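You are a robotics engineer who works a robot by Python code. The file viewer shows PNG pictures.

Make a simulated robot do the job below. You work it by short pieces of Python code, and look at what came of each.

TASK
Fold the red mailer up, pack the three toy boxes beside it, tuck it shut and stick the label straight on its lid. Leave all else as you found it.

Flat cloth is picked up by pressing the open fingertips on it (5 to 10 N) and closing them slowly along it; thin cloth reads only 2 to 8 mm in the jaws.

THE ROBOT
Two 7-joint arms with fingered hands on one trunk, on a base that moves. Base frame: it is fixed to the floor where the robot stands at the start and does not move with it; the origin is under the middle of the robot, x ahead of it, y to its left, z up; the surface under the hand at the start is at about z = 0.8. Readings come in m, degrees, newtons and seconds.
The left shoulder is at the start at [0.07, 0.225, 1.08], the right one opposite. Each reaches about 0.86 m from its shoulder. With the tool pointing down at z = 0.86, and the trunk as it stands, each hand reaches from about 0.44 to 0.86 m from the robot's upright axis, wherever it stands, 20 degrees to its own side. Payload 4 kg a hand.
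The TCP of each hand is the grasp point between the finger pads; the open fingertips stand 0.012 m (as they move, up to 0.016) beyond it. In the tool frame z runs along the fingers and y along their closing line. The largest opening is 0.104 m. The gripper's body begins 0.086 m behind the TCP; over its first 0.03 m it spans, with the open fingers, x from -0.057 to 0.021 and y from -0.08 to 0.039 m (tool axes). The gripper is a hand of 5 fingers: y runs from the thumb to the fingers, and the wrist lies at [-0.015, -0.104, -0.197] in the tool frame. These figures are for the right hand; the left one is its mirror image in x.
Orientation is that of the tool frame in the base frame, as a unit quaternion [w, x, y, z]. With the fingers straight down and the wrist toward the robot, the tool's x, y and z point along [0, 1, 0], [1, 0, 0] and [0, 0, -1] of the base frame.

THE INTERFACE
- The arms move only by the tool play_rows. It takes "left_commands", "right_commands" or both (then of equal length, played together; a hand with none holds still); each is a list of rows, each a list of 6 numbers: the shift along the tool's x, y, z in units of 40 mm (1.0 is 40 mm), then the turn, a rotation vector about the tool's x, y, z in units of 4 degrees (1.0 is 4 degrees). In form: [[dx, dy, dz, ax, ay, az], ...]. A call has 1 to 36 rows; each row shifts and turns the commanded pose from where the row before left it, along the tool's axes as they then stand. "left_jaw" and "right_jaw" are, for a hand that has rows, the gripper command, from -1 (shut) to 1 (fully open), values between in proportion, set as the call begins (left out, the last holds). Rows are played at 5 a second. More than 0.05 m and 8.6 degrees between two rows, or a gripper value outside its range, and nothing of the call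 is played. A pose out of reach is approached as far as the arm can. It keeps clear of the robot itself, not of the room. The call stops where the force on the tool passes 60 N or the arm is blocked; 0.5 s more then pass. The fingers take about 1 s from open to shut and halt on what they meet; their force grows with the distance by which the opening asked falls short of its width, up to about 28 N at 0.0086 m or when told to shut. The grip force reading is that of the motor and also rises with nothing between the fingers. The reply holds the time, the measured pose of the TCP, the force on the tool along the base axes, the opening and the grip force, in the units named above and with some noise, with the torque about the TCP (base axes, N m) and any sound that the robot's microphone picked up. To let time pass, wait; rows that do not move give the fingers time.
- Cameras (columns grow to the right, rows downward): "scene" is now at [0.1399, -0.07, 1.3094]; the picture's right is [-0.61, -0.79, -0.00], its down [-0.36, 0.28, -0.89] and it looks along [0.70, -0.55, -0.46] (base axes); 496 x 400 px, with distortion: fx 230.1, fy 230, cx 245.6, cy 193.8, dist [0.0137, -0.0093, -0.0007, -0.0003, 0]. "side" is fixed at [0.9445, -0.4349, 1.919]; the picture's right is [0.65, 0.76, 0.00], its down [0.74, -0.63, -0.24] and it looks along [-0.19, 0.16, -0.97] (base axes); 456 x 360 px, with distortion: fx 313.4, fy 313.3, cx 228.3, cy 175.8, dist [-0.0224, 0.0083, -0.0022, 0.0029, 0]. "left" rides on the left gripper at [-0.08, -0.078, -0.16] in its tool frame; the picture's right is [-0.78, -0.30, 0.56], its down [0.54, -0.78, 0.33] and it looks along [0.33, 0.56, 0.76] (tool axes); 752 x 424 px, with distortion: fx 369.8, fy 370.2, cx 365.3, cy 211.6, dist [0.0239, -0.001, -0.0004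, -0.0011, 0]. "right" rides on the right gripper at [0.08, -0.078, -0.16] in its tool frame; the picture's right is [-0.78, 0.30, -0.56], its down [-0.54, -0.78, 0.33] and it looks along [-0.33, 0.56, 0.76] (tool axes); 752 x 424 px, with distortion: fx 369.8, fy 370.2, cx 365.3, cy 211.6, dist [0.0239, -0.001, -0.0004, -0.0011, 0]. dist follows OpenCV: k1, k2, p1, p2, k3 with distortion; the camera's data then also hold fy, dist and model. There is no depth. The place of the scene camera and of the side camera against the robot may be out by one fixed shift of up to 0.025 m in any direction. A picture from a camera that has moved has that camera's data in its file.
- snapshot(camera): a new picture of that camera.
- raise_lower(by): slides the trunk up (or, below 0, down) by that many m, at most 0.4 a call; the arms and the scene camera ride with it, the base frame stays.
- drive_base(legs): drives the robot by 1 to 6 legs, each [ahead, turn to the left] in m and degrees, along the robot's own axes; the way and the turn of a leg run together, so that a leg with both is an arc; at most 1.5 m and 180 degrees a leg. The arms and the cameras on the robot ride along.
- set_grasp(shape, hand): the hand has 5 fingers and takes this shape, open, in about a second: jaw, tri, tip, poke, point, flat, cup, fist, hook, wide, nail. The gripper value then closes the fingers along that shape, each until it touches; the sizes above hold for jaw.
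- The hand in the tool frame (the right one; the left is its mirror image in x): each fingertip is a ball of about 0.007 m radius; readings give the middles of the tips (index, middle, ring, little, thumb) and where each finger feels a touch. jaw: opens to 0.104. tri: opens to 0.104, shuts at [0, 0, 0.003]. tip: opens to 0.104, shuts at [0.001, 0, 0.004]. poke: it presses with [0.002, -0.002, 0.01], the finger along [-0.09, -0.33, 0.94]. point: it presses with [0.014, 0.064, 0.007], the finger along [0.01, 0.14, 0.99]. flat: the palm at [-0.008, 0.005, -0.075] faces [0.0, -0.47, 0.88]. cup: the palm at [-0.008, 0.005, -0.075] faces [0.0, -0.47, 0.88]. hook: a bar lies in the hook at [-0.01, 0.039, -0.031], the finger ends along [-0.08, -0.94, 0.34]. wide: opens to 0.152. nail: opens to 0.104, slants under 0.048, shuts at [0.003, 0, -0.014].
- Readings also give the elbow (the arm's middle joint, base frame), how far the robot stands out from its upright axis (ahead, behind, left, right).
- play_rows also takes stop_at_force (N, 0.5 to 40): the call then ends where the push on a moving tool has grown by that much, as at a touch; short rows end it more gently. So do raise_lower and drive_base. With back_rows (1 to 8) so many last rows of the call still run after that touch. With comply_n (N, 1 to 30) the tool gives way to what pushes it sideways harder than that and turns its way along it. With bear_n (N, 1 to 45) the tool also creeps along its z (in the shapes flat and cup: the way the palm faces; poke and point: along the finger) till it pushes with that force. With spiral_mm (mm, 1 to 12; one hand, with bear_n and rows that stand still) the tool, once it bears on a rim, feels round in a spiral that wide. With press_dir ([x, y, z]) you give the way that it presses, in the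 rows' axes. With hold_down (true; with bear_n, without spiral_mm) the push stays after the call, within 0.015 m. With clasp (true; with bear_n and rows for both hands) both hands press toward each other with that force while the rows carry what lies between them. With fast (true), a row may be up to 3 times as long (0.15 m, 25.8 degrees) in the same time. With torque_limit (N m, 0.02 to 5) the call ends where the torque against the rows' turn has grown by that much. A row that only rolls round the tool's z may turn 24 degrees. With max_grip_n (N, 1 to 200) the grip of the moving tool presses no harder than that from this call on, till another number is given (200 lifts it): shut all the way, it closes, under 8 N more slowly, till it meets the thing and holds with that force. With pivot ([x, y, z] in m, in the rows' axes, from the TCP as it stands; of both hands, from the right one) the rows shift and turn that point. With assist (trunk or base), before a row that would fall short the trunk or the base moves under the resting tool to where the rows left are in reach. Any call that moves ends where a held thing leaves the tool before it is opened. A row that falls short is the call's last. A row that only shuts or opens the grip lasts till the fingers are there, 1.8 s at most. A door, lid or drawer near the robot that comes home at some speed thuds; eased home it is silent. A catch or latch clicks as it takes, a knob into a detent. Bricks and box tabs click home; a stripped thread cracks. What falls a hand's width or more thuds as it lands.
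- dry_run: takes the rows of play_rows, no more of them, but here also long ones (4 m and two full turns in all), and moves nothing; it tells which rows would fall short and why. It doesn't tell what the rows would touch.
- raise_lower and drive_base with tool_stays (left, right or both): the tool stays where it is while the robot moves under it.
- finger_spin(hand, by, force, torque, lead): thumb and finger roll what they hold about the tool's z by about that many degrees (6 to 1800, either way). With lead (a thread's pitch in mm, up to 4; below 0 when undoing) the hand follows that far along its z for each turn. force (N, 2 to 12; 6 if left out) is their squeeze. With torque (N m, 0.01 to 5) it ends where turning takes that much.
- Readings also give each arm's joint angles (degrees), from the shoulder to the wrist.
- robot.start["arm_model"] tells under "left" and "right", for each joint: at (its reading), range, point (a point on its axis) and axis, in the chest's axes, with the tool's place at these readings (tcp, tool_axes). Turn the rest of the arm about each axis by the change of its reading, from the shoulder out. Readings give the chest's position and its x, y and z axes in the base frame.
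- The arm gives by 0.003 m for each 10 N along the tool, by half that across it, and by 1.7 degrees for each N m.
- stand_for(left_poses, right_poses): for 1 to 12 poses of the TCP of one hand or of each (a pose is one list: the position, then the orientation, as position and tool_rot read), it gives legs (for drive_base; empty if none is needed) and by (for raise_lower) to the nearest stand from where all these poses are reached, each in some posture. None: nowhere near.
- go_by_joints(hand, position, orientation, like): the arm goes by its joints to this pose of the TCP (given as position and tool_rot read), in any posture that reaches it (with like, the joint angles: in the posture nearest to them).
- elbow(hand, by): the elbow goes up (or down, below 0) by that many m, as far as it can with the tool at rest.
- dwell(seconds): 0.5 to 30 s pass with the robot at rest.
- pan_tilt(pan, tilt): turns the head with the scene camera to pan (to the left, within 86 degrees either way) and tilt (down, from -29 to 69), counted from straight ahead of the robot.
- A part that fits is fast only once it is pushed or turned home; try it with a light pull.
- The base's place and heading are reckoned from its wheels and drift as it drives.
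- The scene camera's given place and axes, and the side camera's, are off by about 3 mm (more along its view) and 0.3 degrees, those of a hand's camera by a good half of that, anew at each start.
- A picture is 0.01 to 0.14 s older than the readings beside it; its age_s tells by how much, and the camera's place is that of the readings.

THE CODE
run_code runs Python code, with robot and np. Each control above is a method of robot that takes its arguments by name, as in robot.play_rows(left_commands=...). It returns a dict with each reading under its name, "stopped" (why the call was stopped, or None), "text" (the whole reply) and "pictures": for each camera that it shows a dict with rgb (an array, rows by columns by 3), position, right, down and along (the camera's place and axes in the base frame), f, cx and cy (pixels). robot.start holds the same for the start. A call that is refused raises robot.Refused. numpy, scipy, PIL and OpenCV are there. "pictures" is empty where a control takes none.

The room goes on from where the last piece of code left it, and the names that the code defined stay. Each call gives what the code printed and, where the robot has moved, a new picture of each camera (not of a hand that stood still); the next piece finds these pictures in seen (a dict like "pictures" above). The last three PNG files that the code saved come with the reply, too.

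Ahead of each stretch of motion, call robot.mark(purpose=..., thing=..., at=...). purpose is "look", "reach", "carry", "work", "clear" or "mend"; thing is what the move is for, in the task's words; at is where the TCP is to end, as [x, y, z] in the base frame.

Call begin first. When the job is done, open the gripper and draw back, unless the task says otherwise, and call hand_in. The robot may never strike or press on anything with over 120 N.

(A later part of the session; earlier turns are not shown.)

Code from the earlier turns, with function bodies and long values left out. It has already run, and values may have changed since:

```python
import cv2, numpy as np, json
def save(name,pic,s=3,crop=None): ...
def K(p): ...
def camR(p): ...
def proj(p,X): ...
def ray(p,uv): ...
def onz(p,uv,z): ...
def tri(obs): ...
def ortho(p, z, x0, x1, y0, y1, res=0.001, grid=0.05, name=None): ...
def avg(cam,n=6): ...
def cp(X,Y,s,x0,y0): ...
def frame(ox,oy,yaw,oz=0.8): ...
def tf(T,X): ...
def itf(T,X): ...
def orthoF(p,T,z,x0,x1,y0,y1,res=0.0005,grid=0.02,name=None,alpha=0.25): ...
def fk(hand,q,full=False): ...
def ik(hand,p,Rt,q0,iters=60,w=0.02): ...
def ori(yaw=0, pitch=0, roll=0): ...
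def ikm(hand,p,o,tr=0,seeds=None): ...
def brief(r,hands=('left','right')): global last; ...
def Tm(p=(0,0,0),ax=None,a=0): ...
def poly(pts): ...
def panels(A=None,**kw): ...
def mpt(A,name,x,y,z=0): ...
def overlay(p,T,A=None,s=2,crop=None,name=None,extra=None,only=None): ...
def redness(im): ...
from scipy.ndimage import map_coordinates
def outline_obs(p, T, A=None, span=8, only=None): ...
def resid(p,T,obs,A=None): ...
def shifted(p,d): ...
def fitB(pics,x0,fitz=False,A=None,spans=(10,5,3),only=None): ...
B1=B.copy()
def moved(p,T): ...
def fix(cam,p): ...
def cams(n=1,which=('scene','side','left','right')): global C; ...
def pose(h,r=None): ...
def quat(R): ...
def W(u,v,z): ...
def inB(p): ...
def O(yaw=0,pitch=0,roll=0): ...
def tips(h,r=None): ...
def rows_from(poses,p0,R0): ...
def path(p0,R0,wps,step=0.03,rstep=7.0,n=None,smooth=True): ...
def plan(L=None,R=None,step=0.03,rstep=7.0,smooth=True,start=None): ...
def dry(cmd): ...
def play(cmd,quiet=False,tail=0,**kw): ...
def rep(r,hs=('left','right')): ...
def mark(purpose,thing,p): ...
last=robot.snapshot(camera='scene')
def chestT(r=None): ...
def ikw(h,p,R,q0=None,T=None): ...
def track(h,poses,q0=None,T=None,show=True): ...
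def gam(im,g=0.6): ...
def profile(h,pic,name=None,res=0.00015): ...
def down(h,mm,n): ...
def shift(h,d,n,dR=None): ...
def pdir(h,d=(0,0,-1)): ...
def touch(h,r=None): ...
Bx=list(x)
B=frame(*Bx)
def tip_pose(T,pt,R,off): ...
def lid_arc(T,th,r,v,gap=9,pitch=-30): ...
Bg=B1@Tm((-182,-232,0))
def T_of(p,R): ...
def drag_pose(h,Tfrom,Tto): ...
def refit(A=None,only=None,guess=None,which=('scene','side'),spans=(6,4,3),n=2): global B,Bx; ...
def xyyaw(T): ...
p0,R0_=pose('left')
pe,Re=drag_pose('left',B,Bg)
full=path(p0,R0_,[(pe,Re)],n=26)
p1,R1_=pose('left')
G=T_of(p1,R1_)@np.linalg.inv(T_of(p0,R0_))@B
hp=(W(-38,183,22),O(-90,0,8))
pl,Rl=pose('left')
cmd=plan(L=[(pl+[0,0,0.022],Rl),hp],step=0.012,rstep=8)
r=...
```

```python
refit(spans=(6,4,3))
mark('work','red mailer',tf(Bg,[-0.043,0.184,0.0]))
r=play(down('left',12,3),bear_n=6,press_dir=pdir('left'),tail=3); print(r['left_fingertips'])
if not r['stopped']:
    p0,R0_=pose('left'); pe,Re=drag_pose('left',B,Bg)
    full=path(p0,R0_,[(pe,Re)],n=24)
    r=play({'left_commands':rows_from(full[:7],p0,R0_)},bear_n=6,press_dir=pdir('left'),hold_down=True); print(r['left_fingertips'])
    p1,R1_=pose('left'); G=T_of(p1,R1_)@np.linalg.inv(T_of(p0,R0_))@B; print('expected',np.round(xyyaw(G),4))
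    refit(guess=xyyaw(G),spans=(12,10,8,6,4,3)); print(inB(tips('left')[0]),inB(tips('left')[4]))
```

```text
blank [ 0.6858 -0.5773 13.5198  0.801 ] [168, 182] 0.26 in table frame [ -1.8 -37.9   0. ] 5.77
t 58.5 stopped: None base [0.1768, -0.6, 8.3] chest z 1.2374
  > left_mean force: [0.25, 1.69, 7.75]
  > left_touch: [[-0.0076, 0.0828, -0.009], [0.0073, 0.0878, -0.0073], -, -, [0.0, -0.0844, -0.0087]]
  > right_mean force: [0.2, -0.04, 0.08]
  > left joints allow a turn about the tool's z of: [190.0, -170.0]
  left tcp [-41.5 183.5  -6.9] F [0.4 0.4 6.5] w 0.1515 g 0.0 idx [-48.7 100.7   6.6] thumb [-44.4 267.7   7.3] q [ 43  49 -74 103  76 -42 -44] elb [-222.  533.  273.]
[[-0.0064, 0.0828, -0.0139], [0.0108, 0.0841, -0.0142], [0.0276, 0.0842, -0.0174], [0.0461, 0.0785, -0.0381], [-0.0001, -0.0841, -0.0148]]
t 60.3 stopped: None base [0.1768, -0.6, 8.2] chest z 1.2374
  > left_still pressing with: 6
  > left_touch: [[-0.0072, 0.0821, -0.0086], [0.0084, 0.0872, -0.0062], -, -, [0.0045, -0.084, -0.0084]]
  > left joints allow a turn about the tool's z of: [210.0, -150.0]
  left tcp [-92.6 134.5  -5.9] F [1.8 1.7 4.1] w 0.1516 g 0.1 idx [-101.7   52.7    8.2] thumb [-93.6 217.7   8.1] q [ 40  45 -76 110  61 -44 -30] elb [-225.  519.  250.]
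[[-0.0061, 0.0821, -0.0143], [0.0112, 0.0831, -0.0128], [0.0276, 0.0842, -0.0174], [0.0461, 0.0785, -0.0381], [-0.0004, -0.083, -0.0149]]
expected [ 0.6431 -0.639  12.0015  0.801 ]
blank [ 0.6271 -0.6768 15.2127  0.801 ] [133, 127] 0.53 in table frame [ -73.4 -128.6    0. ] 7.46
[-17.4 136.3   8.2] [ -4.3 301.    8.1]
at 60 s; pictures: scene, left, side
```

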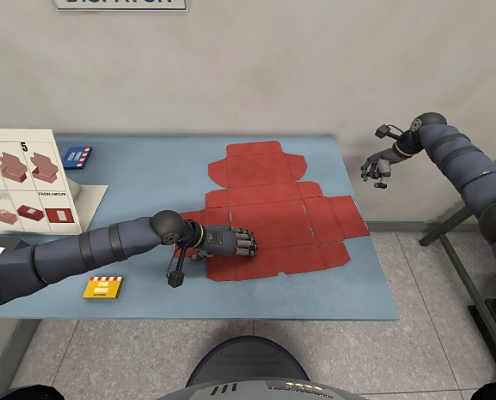

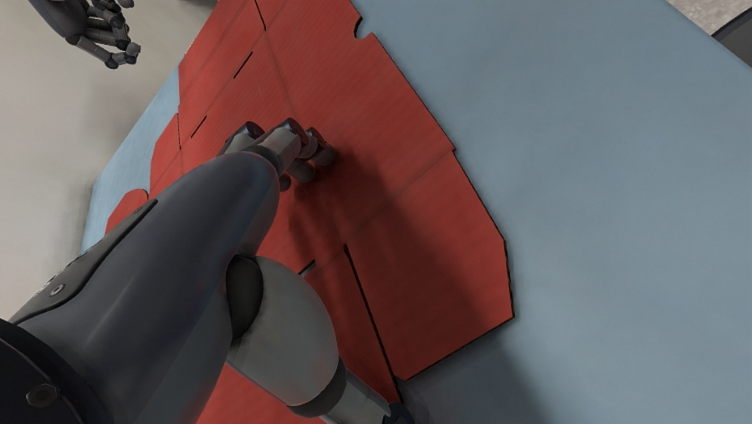

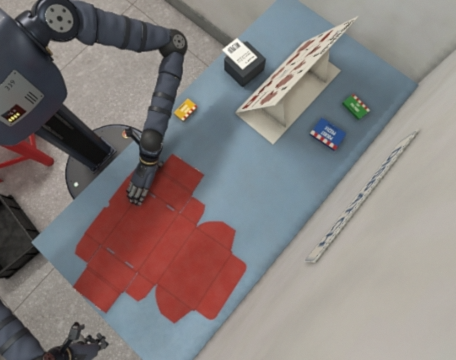

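```python
refit(guess=[0.684,-0.578,14.5,0.801],spans=(12,10,8,6,4,3)); print([inB(t).tolist() for t in tips('left')])
overlay(C['scene'],B,s=5,crop=(140,120,390,300),name='a.png');
pl=dict(C['left']);pl['rgb']=gam(pl['rgb'])
overlay(pl,B,s=2,name='b.png',extra=tips('left'));
pl=dict(C['left']);pl['rgb']=gam(pl['rgb'],0.5)
overlay(pl,None,s=10,crop=(230,100,360,210),name='c.png');
```

```text
blank [ 0.682  -0.5865 15.4364  0.801 ] [161, 173] 0.25 in table frame [ -6.8 -46.5   0. ] 7.69
[[-93.8, 63.9, 8.2], [-76.5, 62.1, 8.9], [-60.9, 60.3, 15.6], [-45.0, 65.4, 38.5], [-80.1, 228.6, 8.1]]
at 60 s; pictures: a.png, b.png, c.png
```

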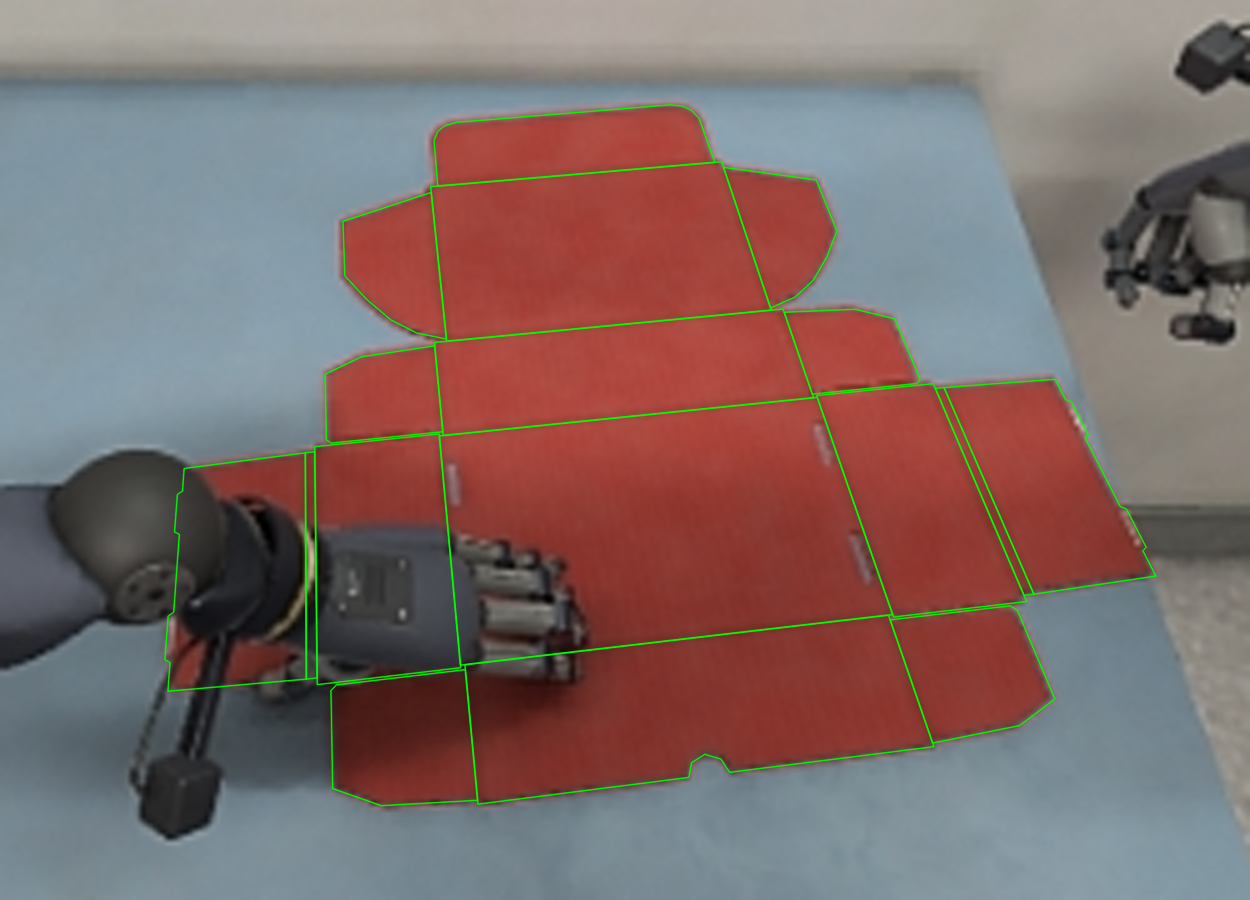

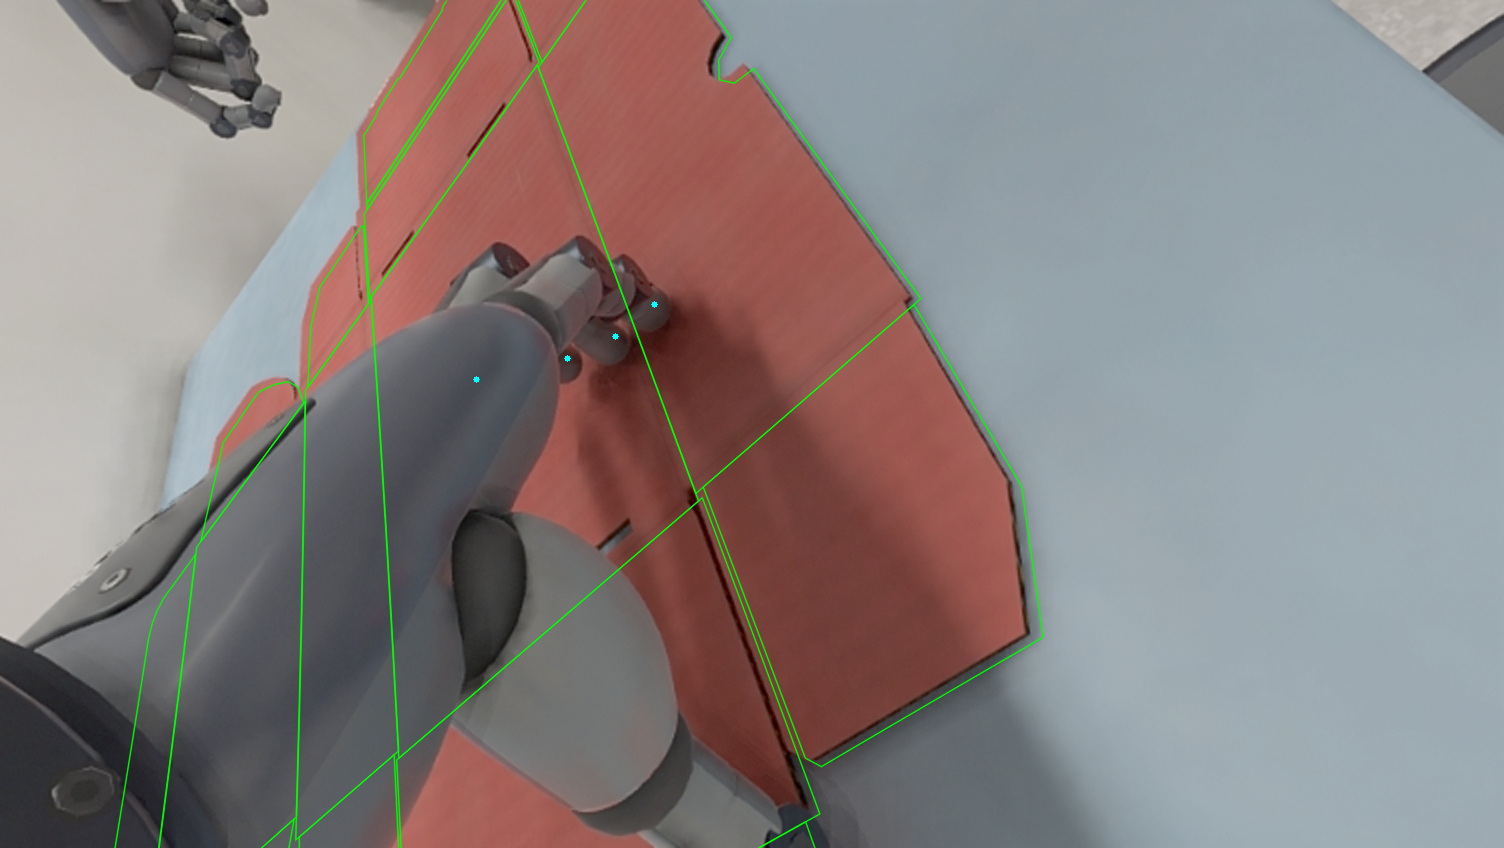

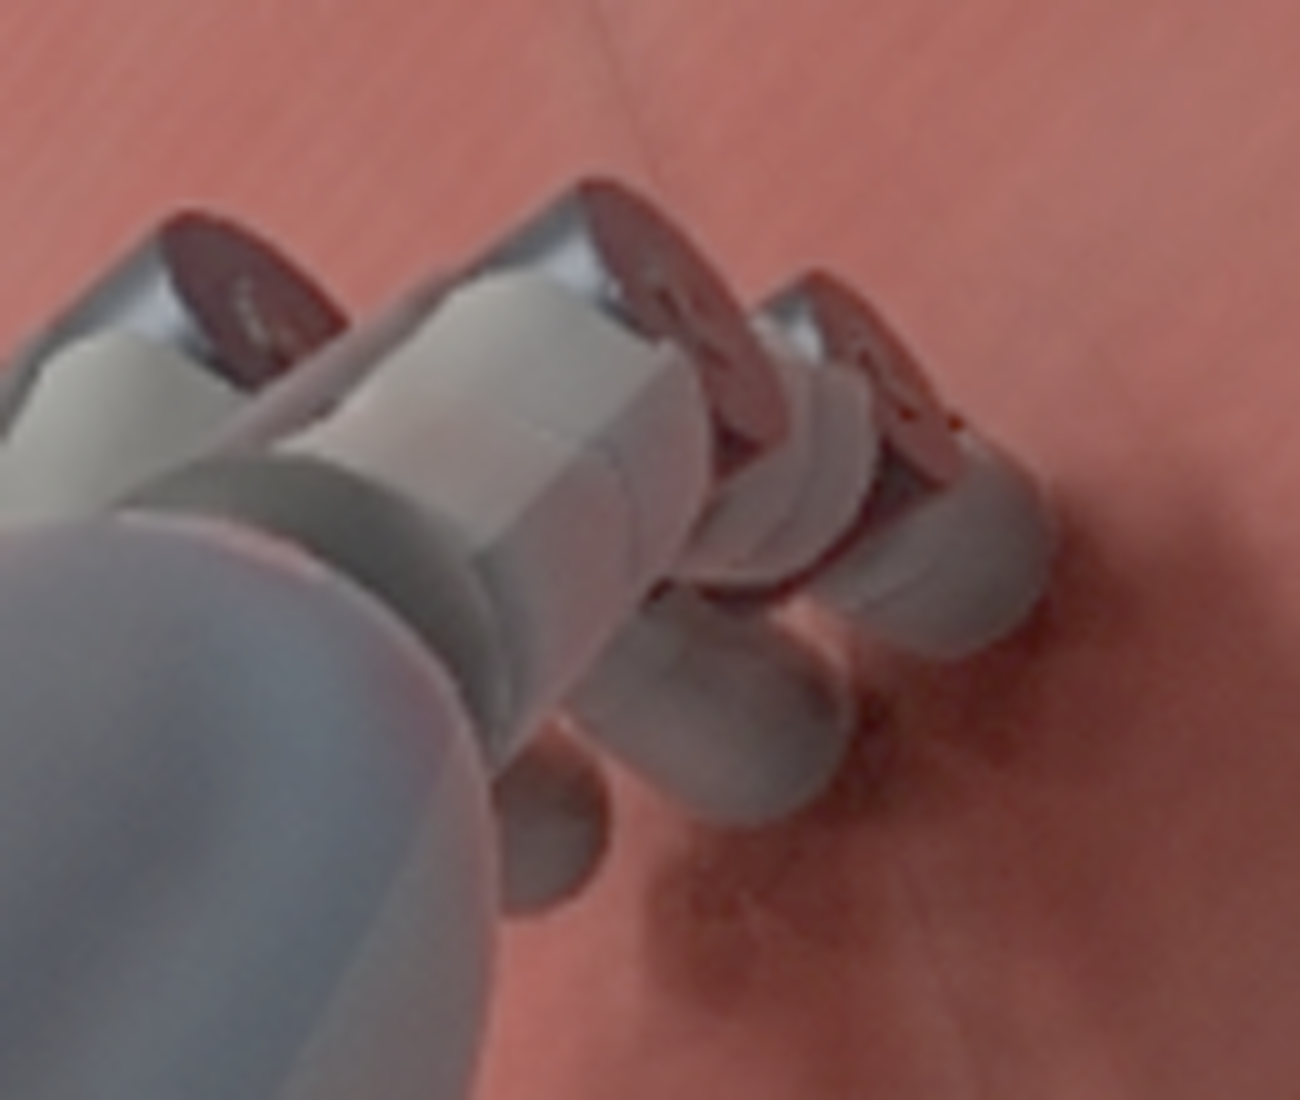

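```python
hp=(W(25,95,60),O(-60,8,0))
mark('mend','red mailer',hp[0])
pl,Rl=pose('left')
cmd=plan(L=[(pl+[0,0,0.03],Rl),hp],step=0.02,rstep=8)
r=dry(cmd)
if 'fall short' not in r['text']:
    r=play(cmd)
    if not r['stopped']:
        r=robot.set_grasp(shape='flat',hand='left'); rep(r,['left']); print(r['left_fingertips']); print([inB(t).tolist() for t in tips('left')])
```

```text
dry 8 : every row is in reach
left fingertips at the last pose, as now bent (base frame): [[0.731, -0.55, 0.883], [0.743, -0.539, 0.881], [0.755, -0.528, 0.885], [0.762, -0.509, 0.905], [0.618, -0.431, 0.861]]
t 62.5 stopped: None base [0.1768, -0.6, 8.2] chest z 1.2374
  > left joints allow a turn about the tool's z of: [180.0, -110.0]
  left tcp [22.7 93.8 56.4] F [-0.3 -0.6  0.2] w 0.152 g 0.0 idx [56.4 21.4 81.2] thumb [-19.5 167.6  60.2] q [ 41  35 -62 103  48 -49   5] elb [-178.  485.  230.]
t 63.4 stopped: None base [0.1768, -0.6, 8.2] chest z 1.2374
  left tcp [22.6 93.7 56.1] F [ 0.2 -0.1 -1. ] w 0.0959 g 0.1 idx [58.4  8.1 92.7] thumb [ -4.3  29.3 108.8] q [ 41  35 -62 103  48 -49   5] elb [-176.  489.  230.]
[[-0.0108, 0.0961, -0.0244], [0.0112, 0.1061, -0.0183], [0.0313, 0.0948, -0.0205], [0.0532, 0.0742, -0.0329], [-0.0548, 0.0493, -0.047]]
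[[58.4, 8.1, 92.7], [82.8, 9.6, 88.1], [94.6, 29.5, 89.0], [102.8, 59.4, 98.7], [-4.3, 29.3, 108.8]]
at 63 s; pictures: scene, left, side
```

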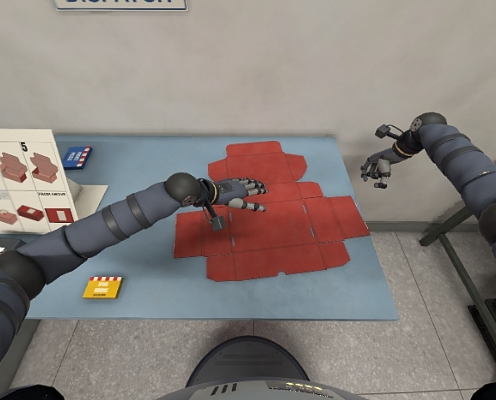

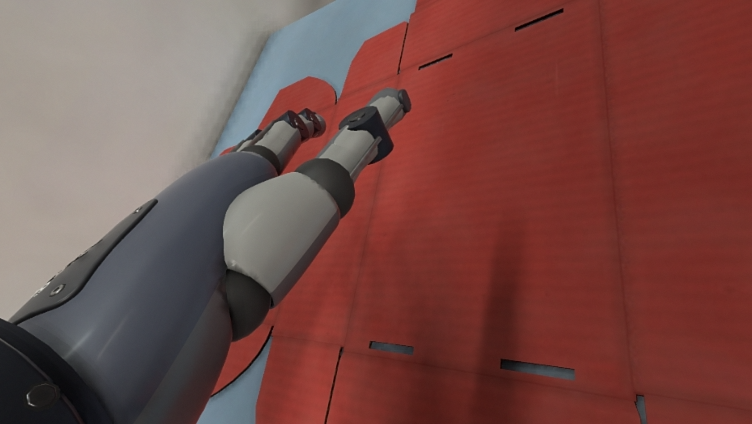

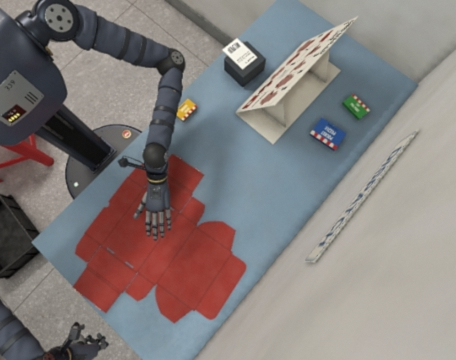

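```python
FL=np.array(last['left_fingertips'])
Rf=O(-60,21,4.5); rel=FL@Rf.T; print('tip heights',(rel[:,2]*1000).round(1))
cen=rel[[0,1,2,4]].mean(0); tgt=W(62,-15,16)-cen
mark('work','red mailer',tf(Bg@np.linalg.inv(B),tgt))
r=play(plan(L=[(tgt,Rf)],step=0.022,rstep=5)); print([inB(t).tolist() for t in tips('left')])
r=play(down('left',6,2),bear_n=6,press_dir=pdir('left'),tail=4); print([inB(t).tolist() for t in tips('left')])
if not r['stopped']:
    p0,R0_=pose('left'); pe,Re=drag_pose('left',B,Bg)
    full=path(p0,R0_,[(pe,Re)],n=22)
    r=play({'left_commands':rows_from(full[:4],p0,R0_)},bear_n=6,press_dir=pdir('left'),hold_down=True)
    p1,R1_=pose('left'); G=T_of(p1,R1_)@np.linalg.inv(T_of(p0,R0_))@B; print('expected',np.round(xyyaw(G),4))
    refit(guess=xyyaw(G),spans=(12,10,8,6,4,3)); print([inB(t).tolist() for t in tips('left')])
    overlay(C['scene'],B,s=5,crop=(140,120,400,310),name='a.png');
```

```text
tip heights [56.2 55.8 55.4 61.3 57.1]
t 64.9 stopped: None base [0.1768, -0.6, 8.2] chest z 1.2374
  > left joints allow a turn about the tool's z of: [10.0, -50.0]
  left tcp [ 35.8  48.6 -39.5] F [-1.5 -0.1 -0.4] w 0.0959 g 0.0 idx [ 63.2 -29.7  17.3] thumb [14.7 -6.  21.8] q [ 30  27 -64  86  37 -22  -2] elb [-215.  447.  180.]
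[[63.2, -29.7, 17.3], [88.1, -28.2, 16.0], [101.4, -8.8, 19.3], [108.3, 22.9, 25.3], [14.7, -6.0, 21.8]]
t 66.6 stopped: None base [0.1768, -0.6, 8.3] chest z 1.2374
  > left_mean force: [-0.27, 0.79, 3.41]
  > left_touch: [[-0.0126, 0.0961, -0.0213], [0.0099, 0.1051, -0.0149], -, -, [-0.041, 0.0542, -0.0404]]
  > right_mean force: [-0.2, -0.03, 0.24]
  > left joints allow a turn about the tool's z of: [10.0, -50.0]
  left tcp [ 36.5  50.1 -52.9] F [-0.5  1.1  5. ] w 0.0 g 0.1 idx [ 63.1 -28.5   7.3] thumb [14.9 -3.5  9. ] q [ 30  26 -65  83  38 -18  -3] elb [-216.  445.  177.]
[[63.1, -28.5, 7.3], [87.5, -26.3, 7.5], [101.7, -5.9, 7.8], [108.2, 25.9, 13.3], [14.9, -3.5, 9.0]]
t 67.9 stopped: None base [0.1768, -0.6, 8.2] chest z 1.2374
  > left_still pressing with: 6
  > left_touch: [[-0.0109, 0.0937, -0.0203], [0.0081, 0.102, -0.0158], -, -, -]
  > left joints allow a turn about the tool's z of: [20.0, -40.0]
  left tcp [  2.3  19.  -50.7] F [1.5 1.9 6. ] w 0.0 g 0.0 idx [ 28.8 -57.2   7.3] thumb [-20.2 -34.1  11.3] q [ 24  22 -61  87  29 -22  -1] elb [-237.  432.  156.]
expected [ 0.6562 -0.6251 14.4754  0.801 ]
blank [ 0.6675 -0.6067 14.5967  0.801 ] [166, 164] 0.27 in table frame [-23.9 -64.6   0. ] 6.85
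[[48.8, -40.9, 7.3], [68.2, -39.6, 8.3], [86.1, -21.1, 10.2], [92.7, 10.8, 15.7], [-0.6, -18.5, 11.3]]
at 68 s; pictures: scene, left, side, a.png
```

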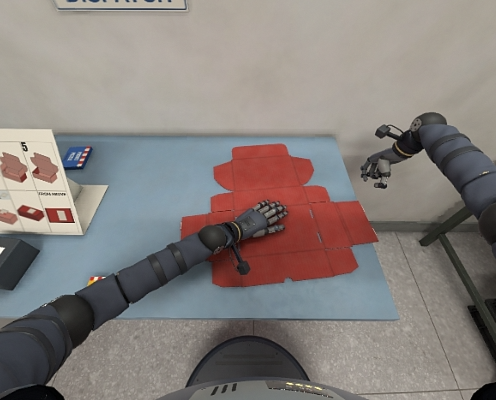

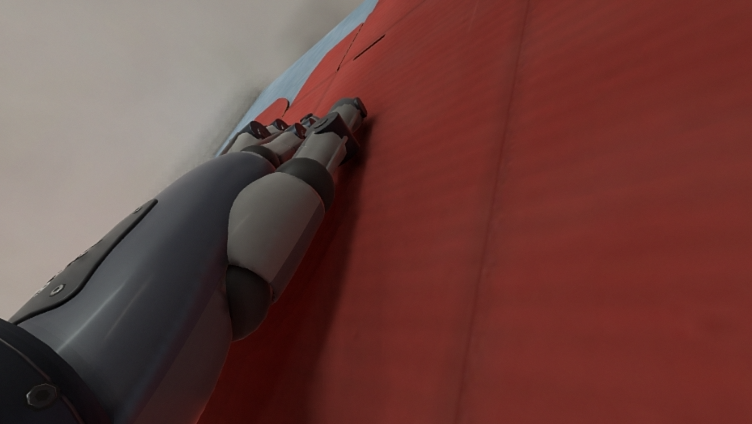

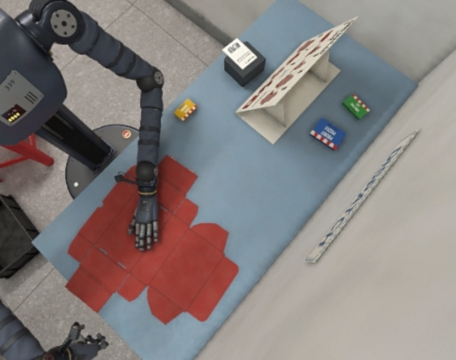

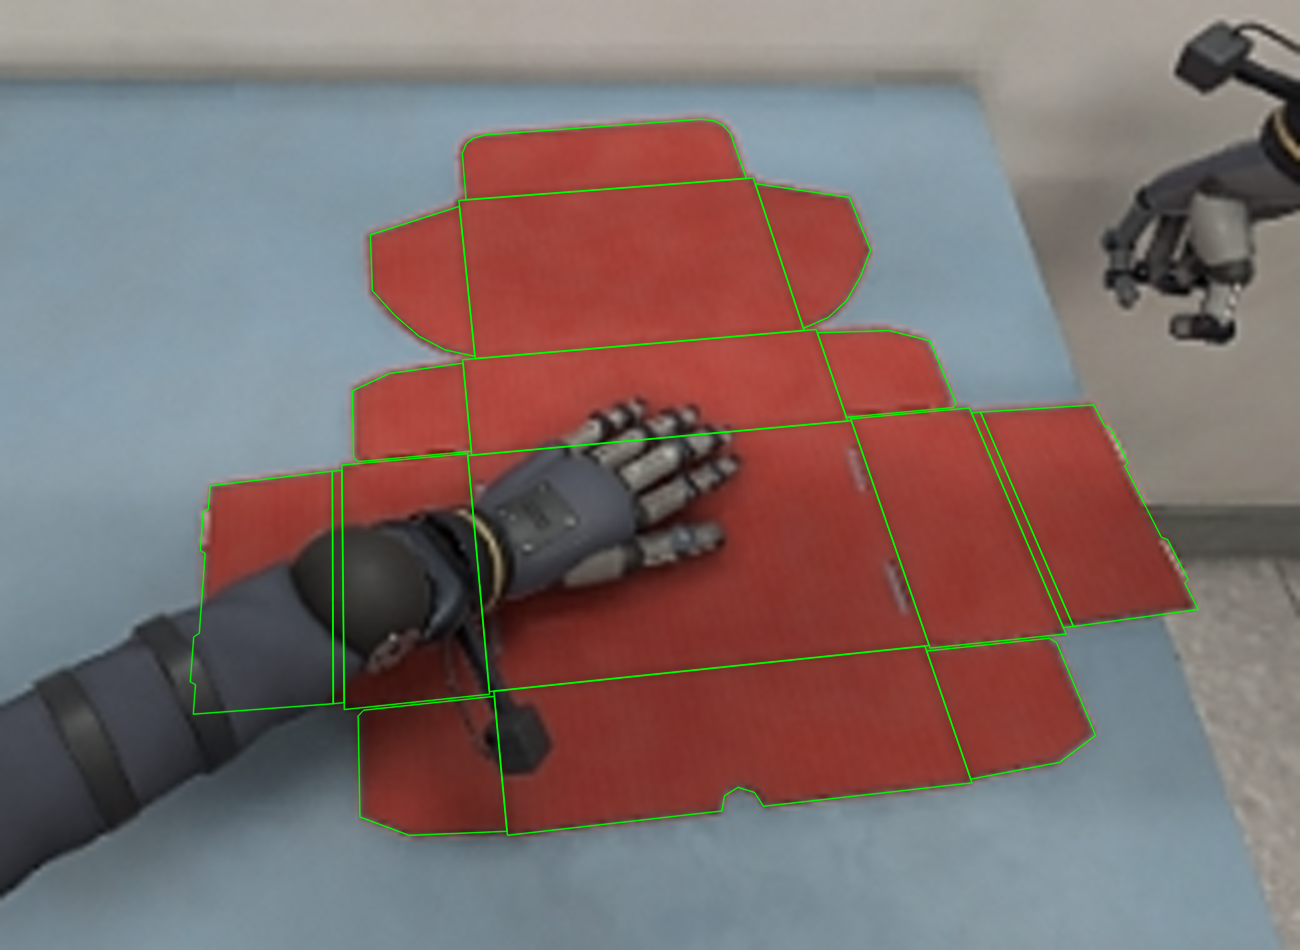

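```python
r=play({'left_commands':[[0]*6]*3},bear_n=14,press_dir=pdir('left')); print([inB(t).tolist() for t in tips('left')])
if not r['stopped']:
    p0,R0_=pose('left'); pe,Re=drag_pose('left',B,Bg)
    full=path(p0,R0_,[(pe,Re)],n=12)
    r=play({'left_commands':rows_from(full[:5],p0,R0_)},bear_n=14,press_dir=pdir('left'),hold_down=True)
    p1,R1_=pose('left'); G=T_of(p1,R1_)@np.linalg.inv(T_of(p0,R0_))@B; print('expected',np.round(xyyaw(G),4))
def search(A=None,only=None,g0=None,g1=None):
    cams(2); best=None
    for t in (1,0.8,0.6,0.4,0.2,0):
        g=np.array(g0)*(1-t)+np.array(g1)*t
        try: x,cnt,sd=fitB([C['scene'],C['side']],g,False,A,(10,6,4,3),only)
        except Exception as e: continue
        sc=sum(cnt)/(0.15+sd)
        if best is None or sc>best[0]: best=(sc,x)
    refit(A,only,best[1],spans=(4,3))
search(g0=Bx,g1=xyyaw(G)); print([inB(t).tolist() for t in tips('left')])
```

```text
t 69.0 stopped: None base [0.1768, -0.6, 8.2] chest z 1.2385
  > left_mean force: [-0.37, 1.61, 7.97]
  > left_touch: [[-0.013, 0.0961, -0.0231], [0.0112, 0.106, -0.0168], [0.0318, 0.0964, -0.0192], -, [-0.0401, 0.056, -0.042]]
  > right_mean force: [-0.07, 0.09, 0.09]
  > left joints allow a turn about the tool's z of: [20.0, -40.0]
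  left tcp [ 20.3  33.7 -55.4] F [-1.2  1.6  9.9] w 0.0 g 0.0 idx [ 44.7 -44.1   6.6] thumb [ -1.1 -17.7   7.8] q [ 24  22 -62  86  30 -20  -1] elb [-227.  441.  155.]
[[44.7, -44.1, 6.6], [71.4, -41.9, 7.4], [85.1, -21.7, 8.0], [91.7, 10.1, 11.4], [-1.1, -17.7, 7.8]]
t 70.5 stopped: None base [0.1768, -0.6, 8.2] chest z 1.2384
  > left_still pressing with: 14
  > left_touch: [[-0.0117, 0.0945, -0.0206], [0.0102, 0.1048, -0.0149], -, -, [-0.0428, 0.0556, -0.0401]]
  > left joints allow a turn about the tool's z of: [30.0, -30.0]
  left tcp [-49.8 -29.5 -56.4] F [ 3.7  1.4 14.4] w 0.0 g 0.1 idx [ -26.1 -106.3    4.9] thumb [-73.6 -79.4   7.3] q [ 15  14 -59  89  17 -25   0] elb [-274.  396.  127.]
expected [ 0.6139 -0.6837 12.2121  0.801 ]
blank [ 0.6438 -0.6401 13.6728  0.801 ] [149, 156] 0.28 in table frame [-51.9 -94.4   0. ] 5.92
[[6.5, -79.8, 4.9], [30.8, -79.0, 5.5], [44.8, -59.3, 7.3], [52.5, -27.3, 10.6], [-41.5, -53.7, 7.3]]
at 71 s; pictures: scene, left, side
```

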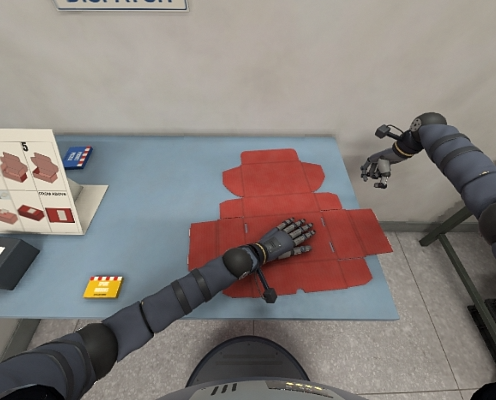

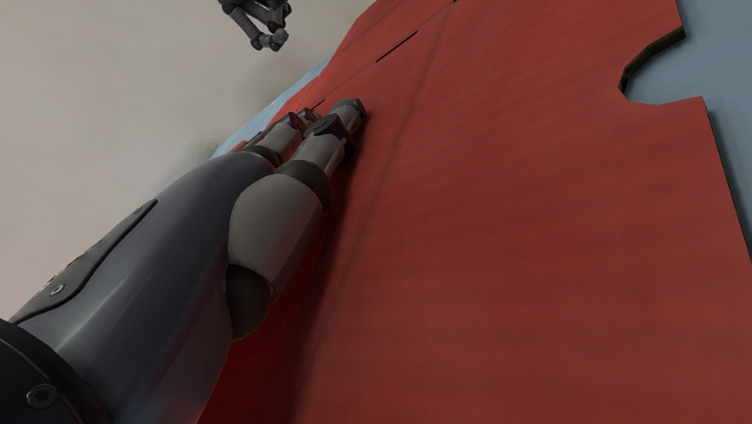

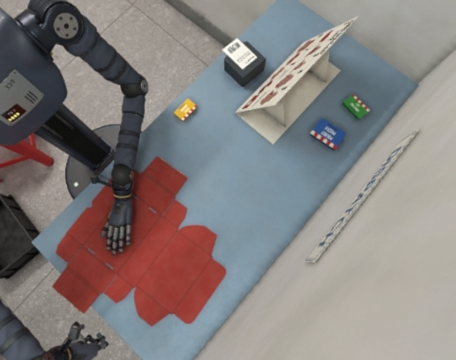

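```python
MIDF=np.array([0.0112,0.1061,-0.0183]); IDXO=np.array([0.0003,0.0587,0.0012])
RL=ori(-75,-15,0); RR_=ori(0,-15,0)
lp=tip_pose(B,(97,215,14),RL,MIDF)
a=itf(B1,W(92,-268,0))*1000; print('right finger in table frame',a)
rp=tip_pose(B1,(a[0],-359,-9),RR_,IDXO); rp_hi=tip_pose(B1,(a[0]+8,-361,22),RR_,IDXO)
print('in blank',inB(rp[0]+rp[1]@IDXO),'thumb',inB(rp[0]+rp[1]@np.array([-0.0006,-0.0584,0.0013])))
mark('mend','red mailer',lp[0])
pl,Rl=pose('left')
L=[(pl+[0,0,0.025],Rl),tip_pose(B,(75,110,45),ori(-68,0,2),MIDF),lp]
R=[rp_hi,rp]
cmd=plan(L=L,R=R,step=0.03,rstep=6); r=dry(cmd)
track('left',[lp,tip_pose(Bg,(86,204,5),RL,MIDF)]);
```

```text
right finger in table frame [  67.30208621 -351.52351446    0.        ]
in blank [  91.2 -275.4   -9. ] thumb [ -21.4 -264.7   21.2]
dry 13 : every row is in reach
left fingertips at the last pose, as now bent (base frame): [[0.664, -0.415, 0.825], [0.687, -0.412, 0.817], [0.703, -0.395, 0.824], [0.715, -0.37, 0.842], [0.624, -0.401, 0.858]]
right fingertips at the last pose, as now bent (base frame): [[0.775, -0.889, 0.814], [0.752, -0.902, 0.855], [0.754, -0.918, 0.864], [0.756, -0.929, 0.87], [0.718, -0.897, 0.83]]
[ 58. 316.  24.] [ 48  50 -68  97  74 -63 -29] 0.0 0.0 elb [-153.  588.  292.]
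[-65. 175.  15.] [ 45  36 -77 114  52 -68  -3] 0.0 0.0 elb [-135.  527.  244.]
at 71 s; pictures: scene, side
```

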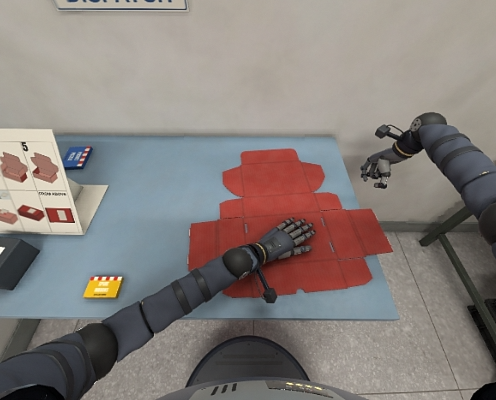

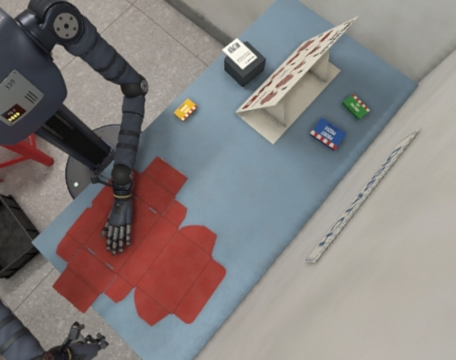

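```python
def table_edge(p,T=B1,z=-0.001,us=np.arange(-0.2,0.3,0.02),v0=-0.30,v1=-0.39):
    f=p['rgb'].astype(np.float32); bl=f[...,2]-f[...,0]; out=[]
    for u in us:
        vs=np.arange(v0,v1,-0.0005); uv=proj(p,tf(T,np.stack([np.full(len(vs),u),vs,np.full(len(vs),z)],1)))
        if uv.min()<1 or uv[:,0].max()>bl.shape[1]-2 or uv[:,1].max()>bl.shape[0]-2: continue
        b=map_coordinates(bl,[uv[:,1],uv[:,0]],order=1)
        if b[0]>20 and b[-1]<5: out.append((round(u*1000),round(vs[np.argmax(b<(b[0]+b[-1])/2)]*1000,1)))
    return out
e=table_edge(C['right']); print(e)
r=play(cmd,right_jaw=1.0)
print([inB(t).tolist() for t in tips('left')], r['right_fingertips'])
cams(2)
overlay(C['right'],B,s=2,name='a.png',extra=tips('right')); overlay(C['left'],B,s=2,name='b.png',extra=tips('left'));
```

```text
[(60, np.float64(-342.0)), (80, np.float64(-341.5)), (100, np.float64(-341.5)), (120, np.float64(-342.0)), (140, np.float64(-341.5)), (160, np.float64(-341.0)), (180, np.float64(-341.5)), (200, np.float64(-341.0)), (220, np.float64(-341.5)), (240, np.float64(-341.5)), (260, np.float64(-341.5))]
t 74.3 stopped: None base [0.1768, -0.6, 8.2] chest z 1.2374
  > left joints allow a turn about the tool's z of: [150.0, -110.0]
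  > right joints allow a turn about the tool's z of: [150.0, -100.0]
  left tcp [ 56.9 312.5  29.8] F [-0.1 -0.4 -0.4] w 0.0 g 0.1 idx [ 70.3 213.7  24.3] thumb [ 33.7 236.6  56.4] q [ 42  45 -56  97  67 -73 -29] elb [-160.  572.  263.]
  right tcp [  36.  -269.6    8.5] F [-0.2 -0.5 -0.1] w 0.0976 g 0.0 idx [  90.5 -275.4   -8.9] thumb [ -21.4 -263.9   21.7] q [ 33  59 -49  92  52 -60  29] elb [-307. -365.  291.]
[[70.3, 213.7, 24.3], [93.9, 211.8, 14.6], [113.4, 223.4, 22.6], [130.8, 245.1, 40.5], [33.7, 236.6, 56.4]] [[-0.0003, 0.0574, 0.0027], [-0.0091, -0.0045, -0.0467], [-0.0252, -0.0077, -0.0551], [-0.0357, -0.0079, -0.0609], [-0.0001, -0.0592, 0.0021]]
at 79 s; pictures: scene, right, left, side, a.png, b.png
```

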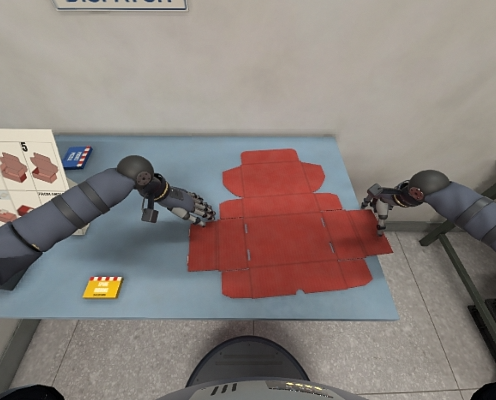

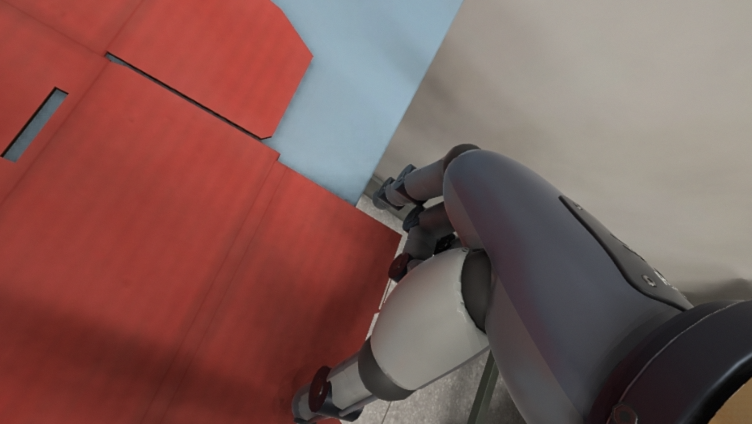

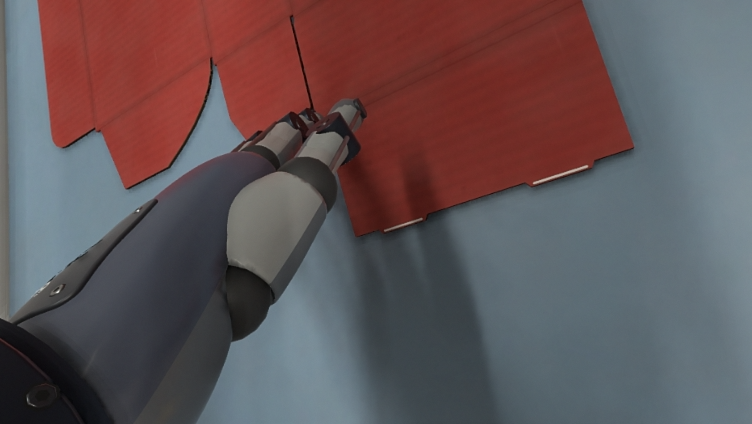

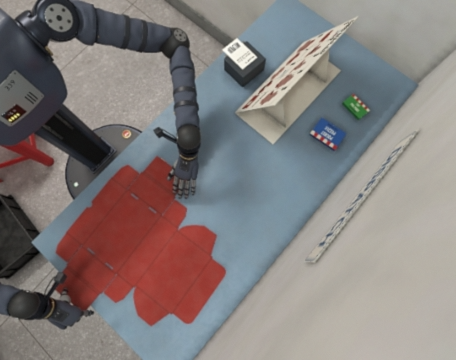

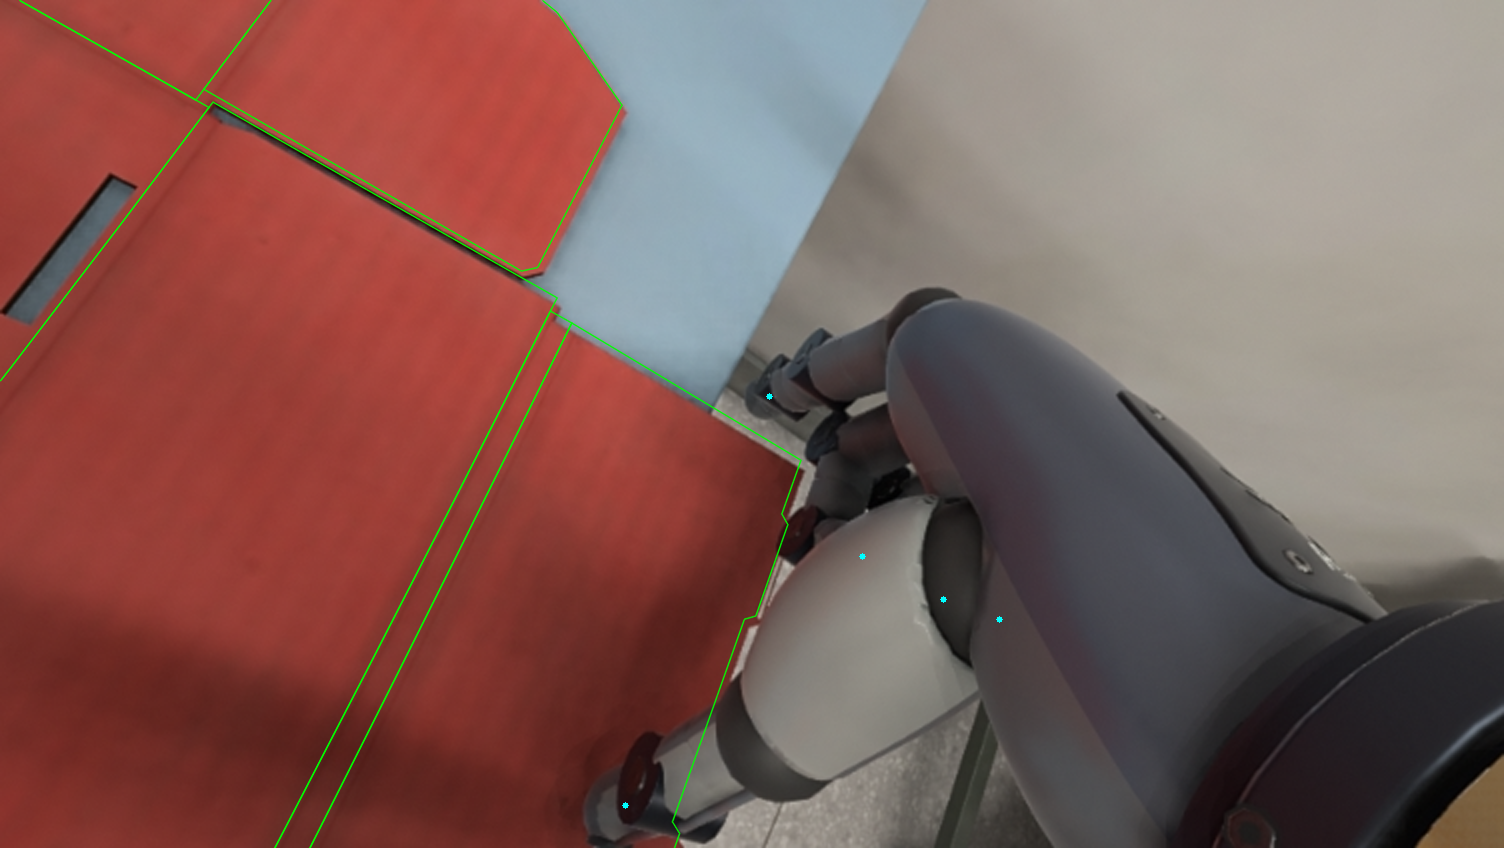

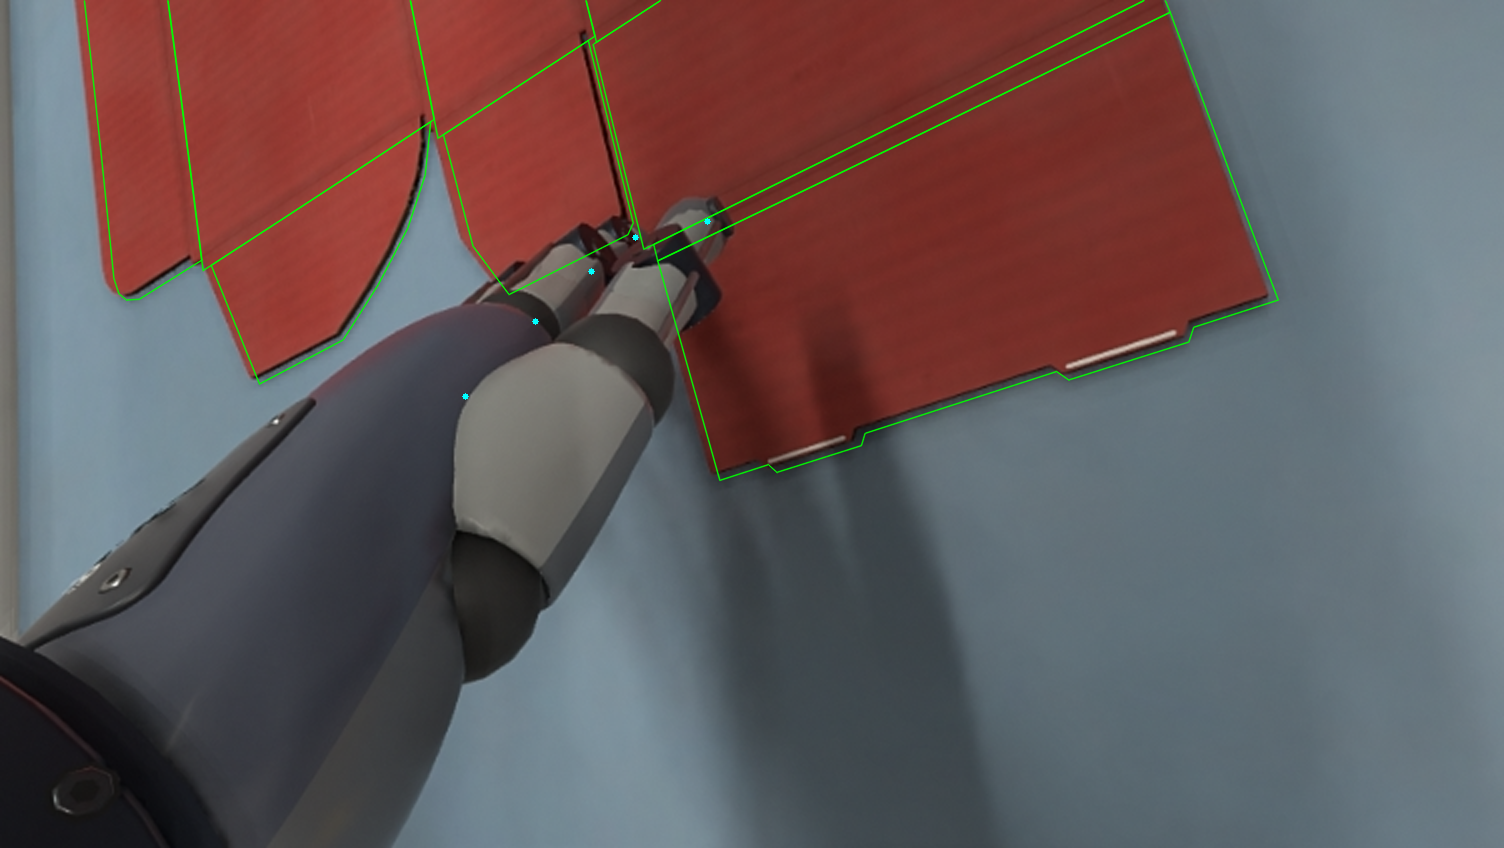

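```python
mark('work','red mailer',tip_pose(Bg,(86,204,5),RL,MIDF)[0])
r=play(down('left',12,4),stop_at_force=1.5); print([inB(t).tolist() for t in tips('left')])
zt=inB(pose('left')[0]+pose('left')[1]@MIDF)[2]; print('z of middle tip',zt)
def lerpT(Ta,Tb,t):
    a=np.array(xyyaw(Ta));b=np.array(xyyaw(Tb)); return frame(*(a+(b-a)*t))
zt=min(zt,6.0)-1.0
Bh=lerpT(B,Bg,0.5)
L=[tip_pose(B,(86,204,zt),RL,MIDF),tip_pose(Bh,(86,204,zt),RL,MIDF)]
R=[tip_pose(B,(81,-275,-9),RR_,IDXO),tip_pose(Bh,(81,-264,-9),RR_,IDXO)]
cmd=plan(L=L,R=R,step=0.012,smooth=False); r=dry(cmd)
if 'fall short' not in r['text']:
    r=play(cmd); g0=Bx; search(g0=g0,g1=xyyaw(Bh)); print('wanted',np.round(xyyaw(Bh),4)); print([inB(t).tolist() for t in tips('left')],inB(tips('right')[0]))
```

```text
t 82.0 stopped: stopped in row 4 (left hand): the force on the tool changed by as much as was asked; the commanded pose now lies on the row's line, as far along as the tool got base [0.1768, -0.6, 8.2] chest z 1.2374
  > left_touch: [-, [0.0112, 0.1078, -0.0141], -, -, -]
  > left joints allow a turn about the tool's z of: [150.0, -150.0]
  > stopped in row 4 (left hand): the force on the tool changed by as much as was asked; the commanded pose now lies on the row's line, as far along as the tool got
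  left tcp [ 58.  314.1  20.1] F [ 0.7 -0.2 -0.4] w 0.0 g 0.1 idx [ 71.4 215.2  15.2] thumb [ 34.7 238.4  47.1] q [ 41  45 -57  96  66 -72 -30] elb [-161.  571.  260.]
[[71.4, 215.2, 15.2], [95.1, 213.0, 7.5], [114.6, 225.0, 13.6], [131.8, 246.7, 31.4], [34.7, 238.4, 47.1]]
z of middle tip 5.1
dry 10 : every row is in reach
left fingertips at the last pose, as now bent (base frame): [[0.611, -0.504, 0.813], [0.636, -0.501, 0.805], [0.653, -0.486, 0.811], [0.665, -0.46, 0.829], [0.571, -0.487, 0.845]]
right fingertips at the last pose, as now bent (base frame): [[0.716, -0.962, 0.791], [0.671, -0.98, 0.854], [0.673, -0.996, 0.863], [0.676, -1.006, 0.869], [0.605, -0.983, 0.821]]
t 85.4 stopped: None base [0.1768, -0.6, 8.2] chest z 1.2374
  > left_touch: [-, [0.0075, 0.1084, -0.0159], -, -, -]
  > left joints allow a turn about the tool's z of: [170.0, -130.0]
  > right joints allow a turn about the tool's z of: [160.0, -170.0]
  left tcp [ -8.5 239.   14.1] F [0.7 1.  0.9] w 0.0 g 0.1 idx [  0.6 139.5  14.3] thumb [-35.3 165.8  44.6] q [ 36  41 -60 108  58 -71 -18] elb [-170.  552.  236.]
  right tcp [ -60.5 -326.5    6.1] F [-0.2 -0.6 -0.2] w 0.0976 g 0.1 idx [  -5.9 -329.5  -11.4] thumb [-118.2 -323.7   19.4] q [ 19  78 -48 102  61 -44  26] elb [-381. -402.  364.]
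blank [ 0.5871 -0.7156 10.4623  0.801 ] [84, 77] 0.34 in table frame [-118.3 -161.6    0. ] 2.71
wanted [ 0.5886 -0.717  10.7114  0.801 ]
[[62.4, 203.3, 14.3], [86.1, 201.6, 4.3], [105.4, 213.5, 12.6], [122.2, 236.3, 29.5], [25.0, 227.5, 44.6]] [  82.2 -265.4  -11.4]
at 96 s; pictures: scene, right, left, side
```

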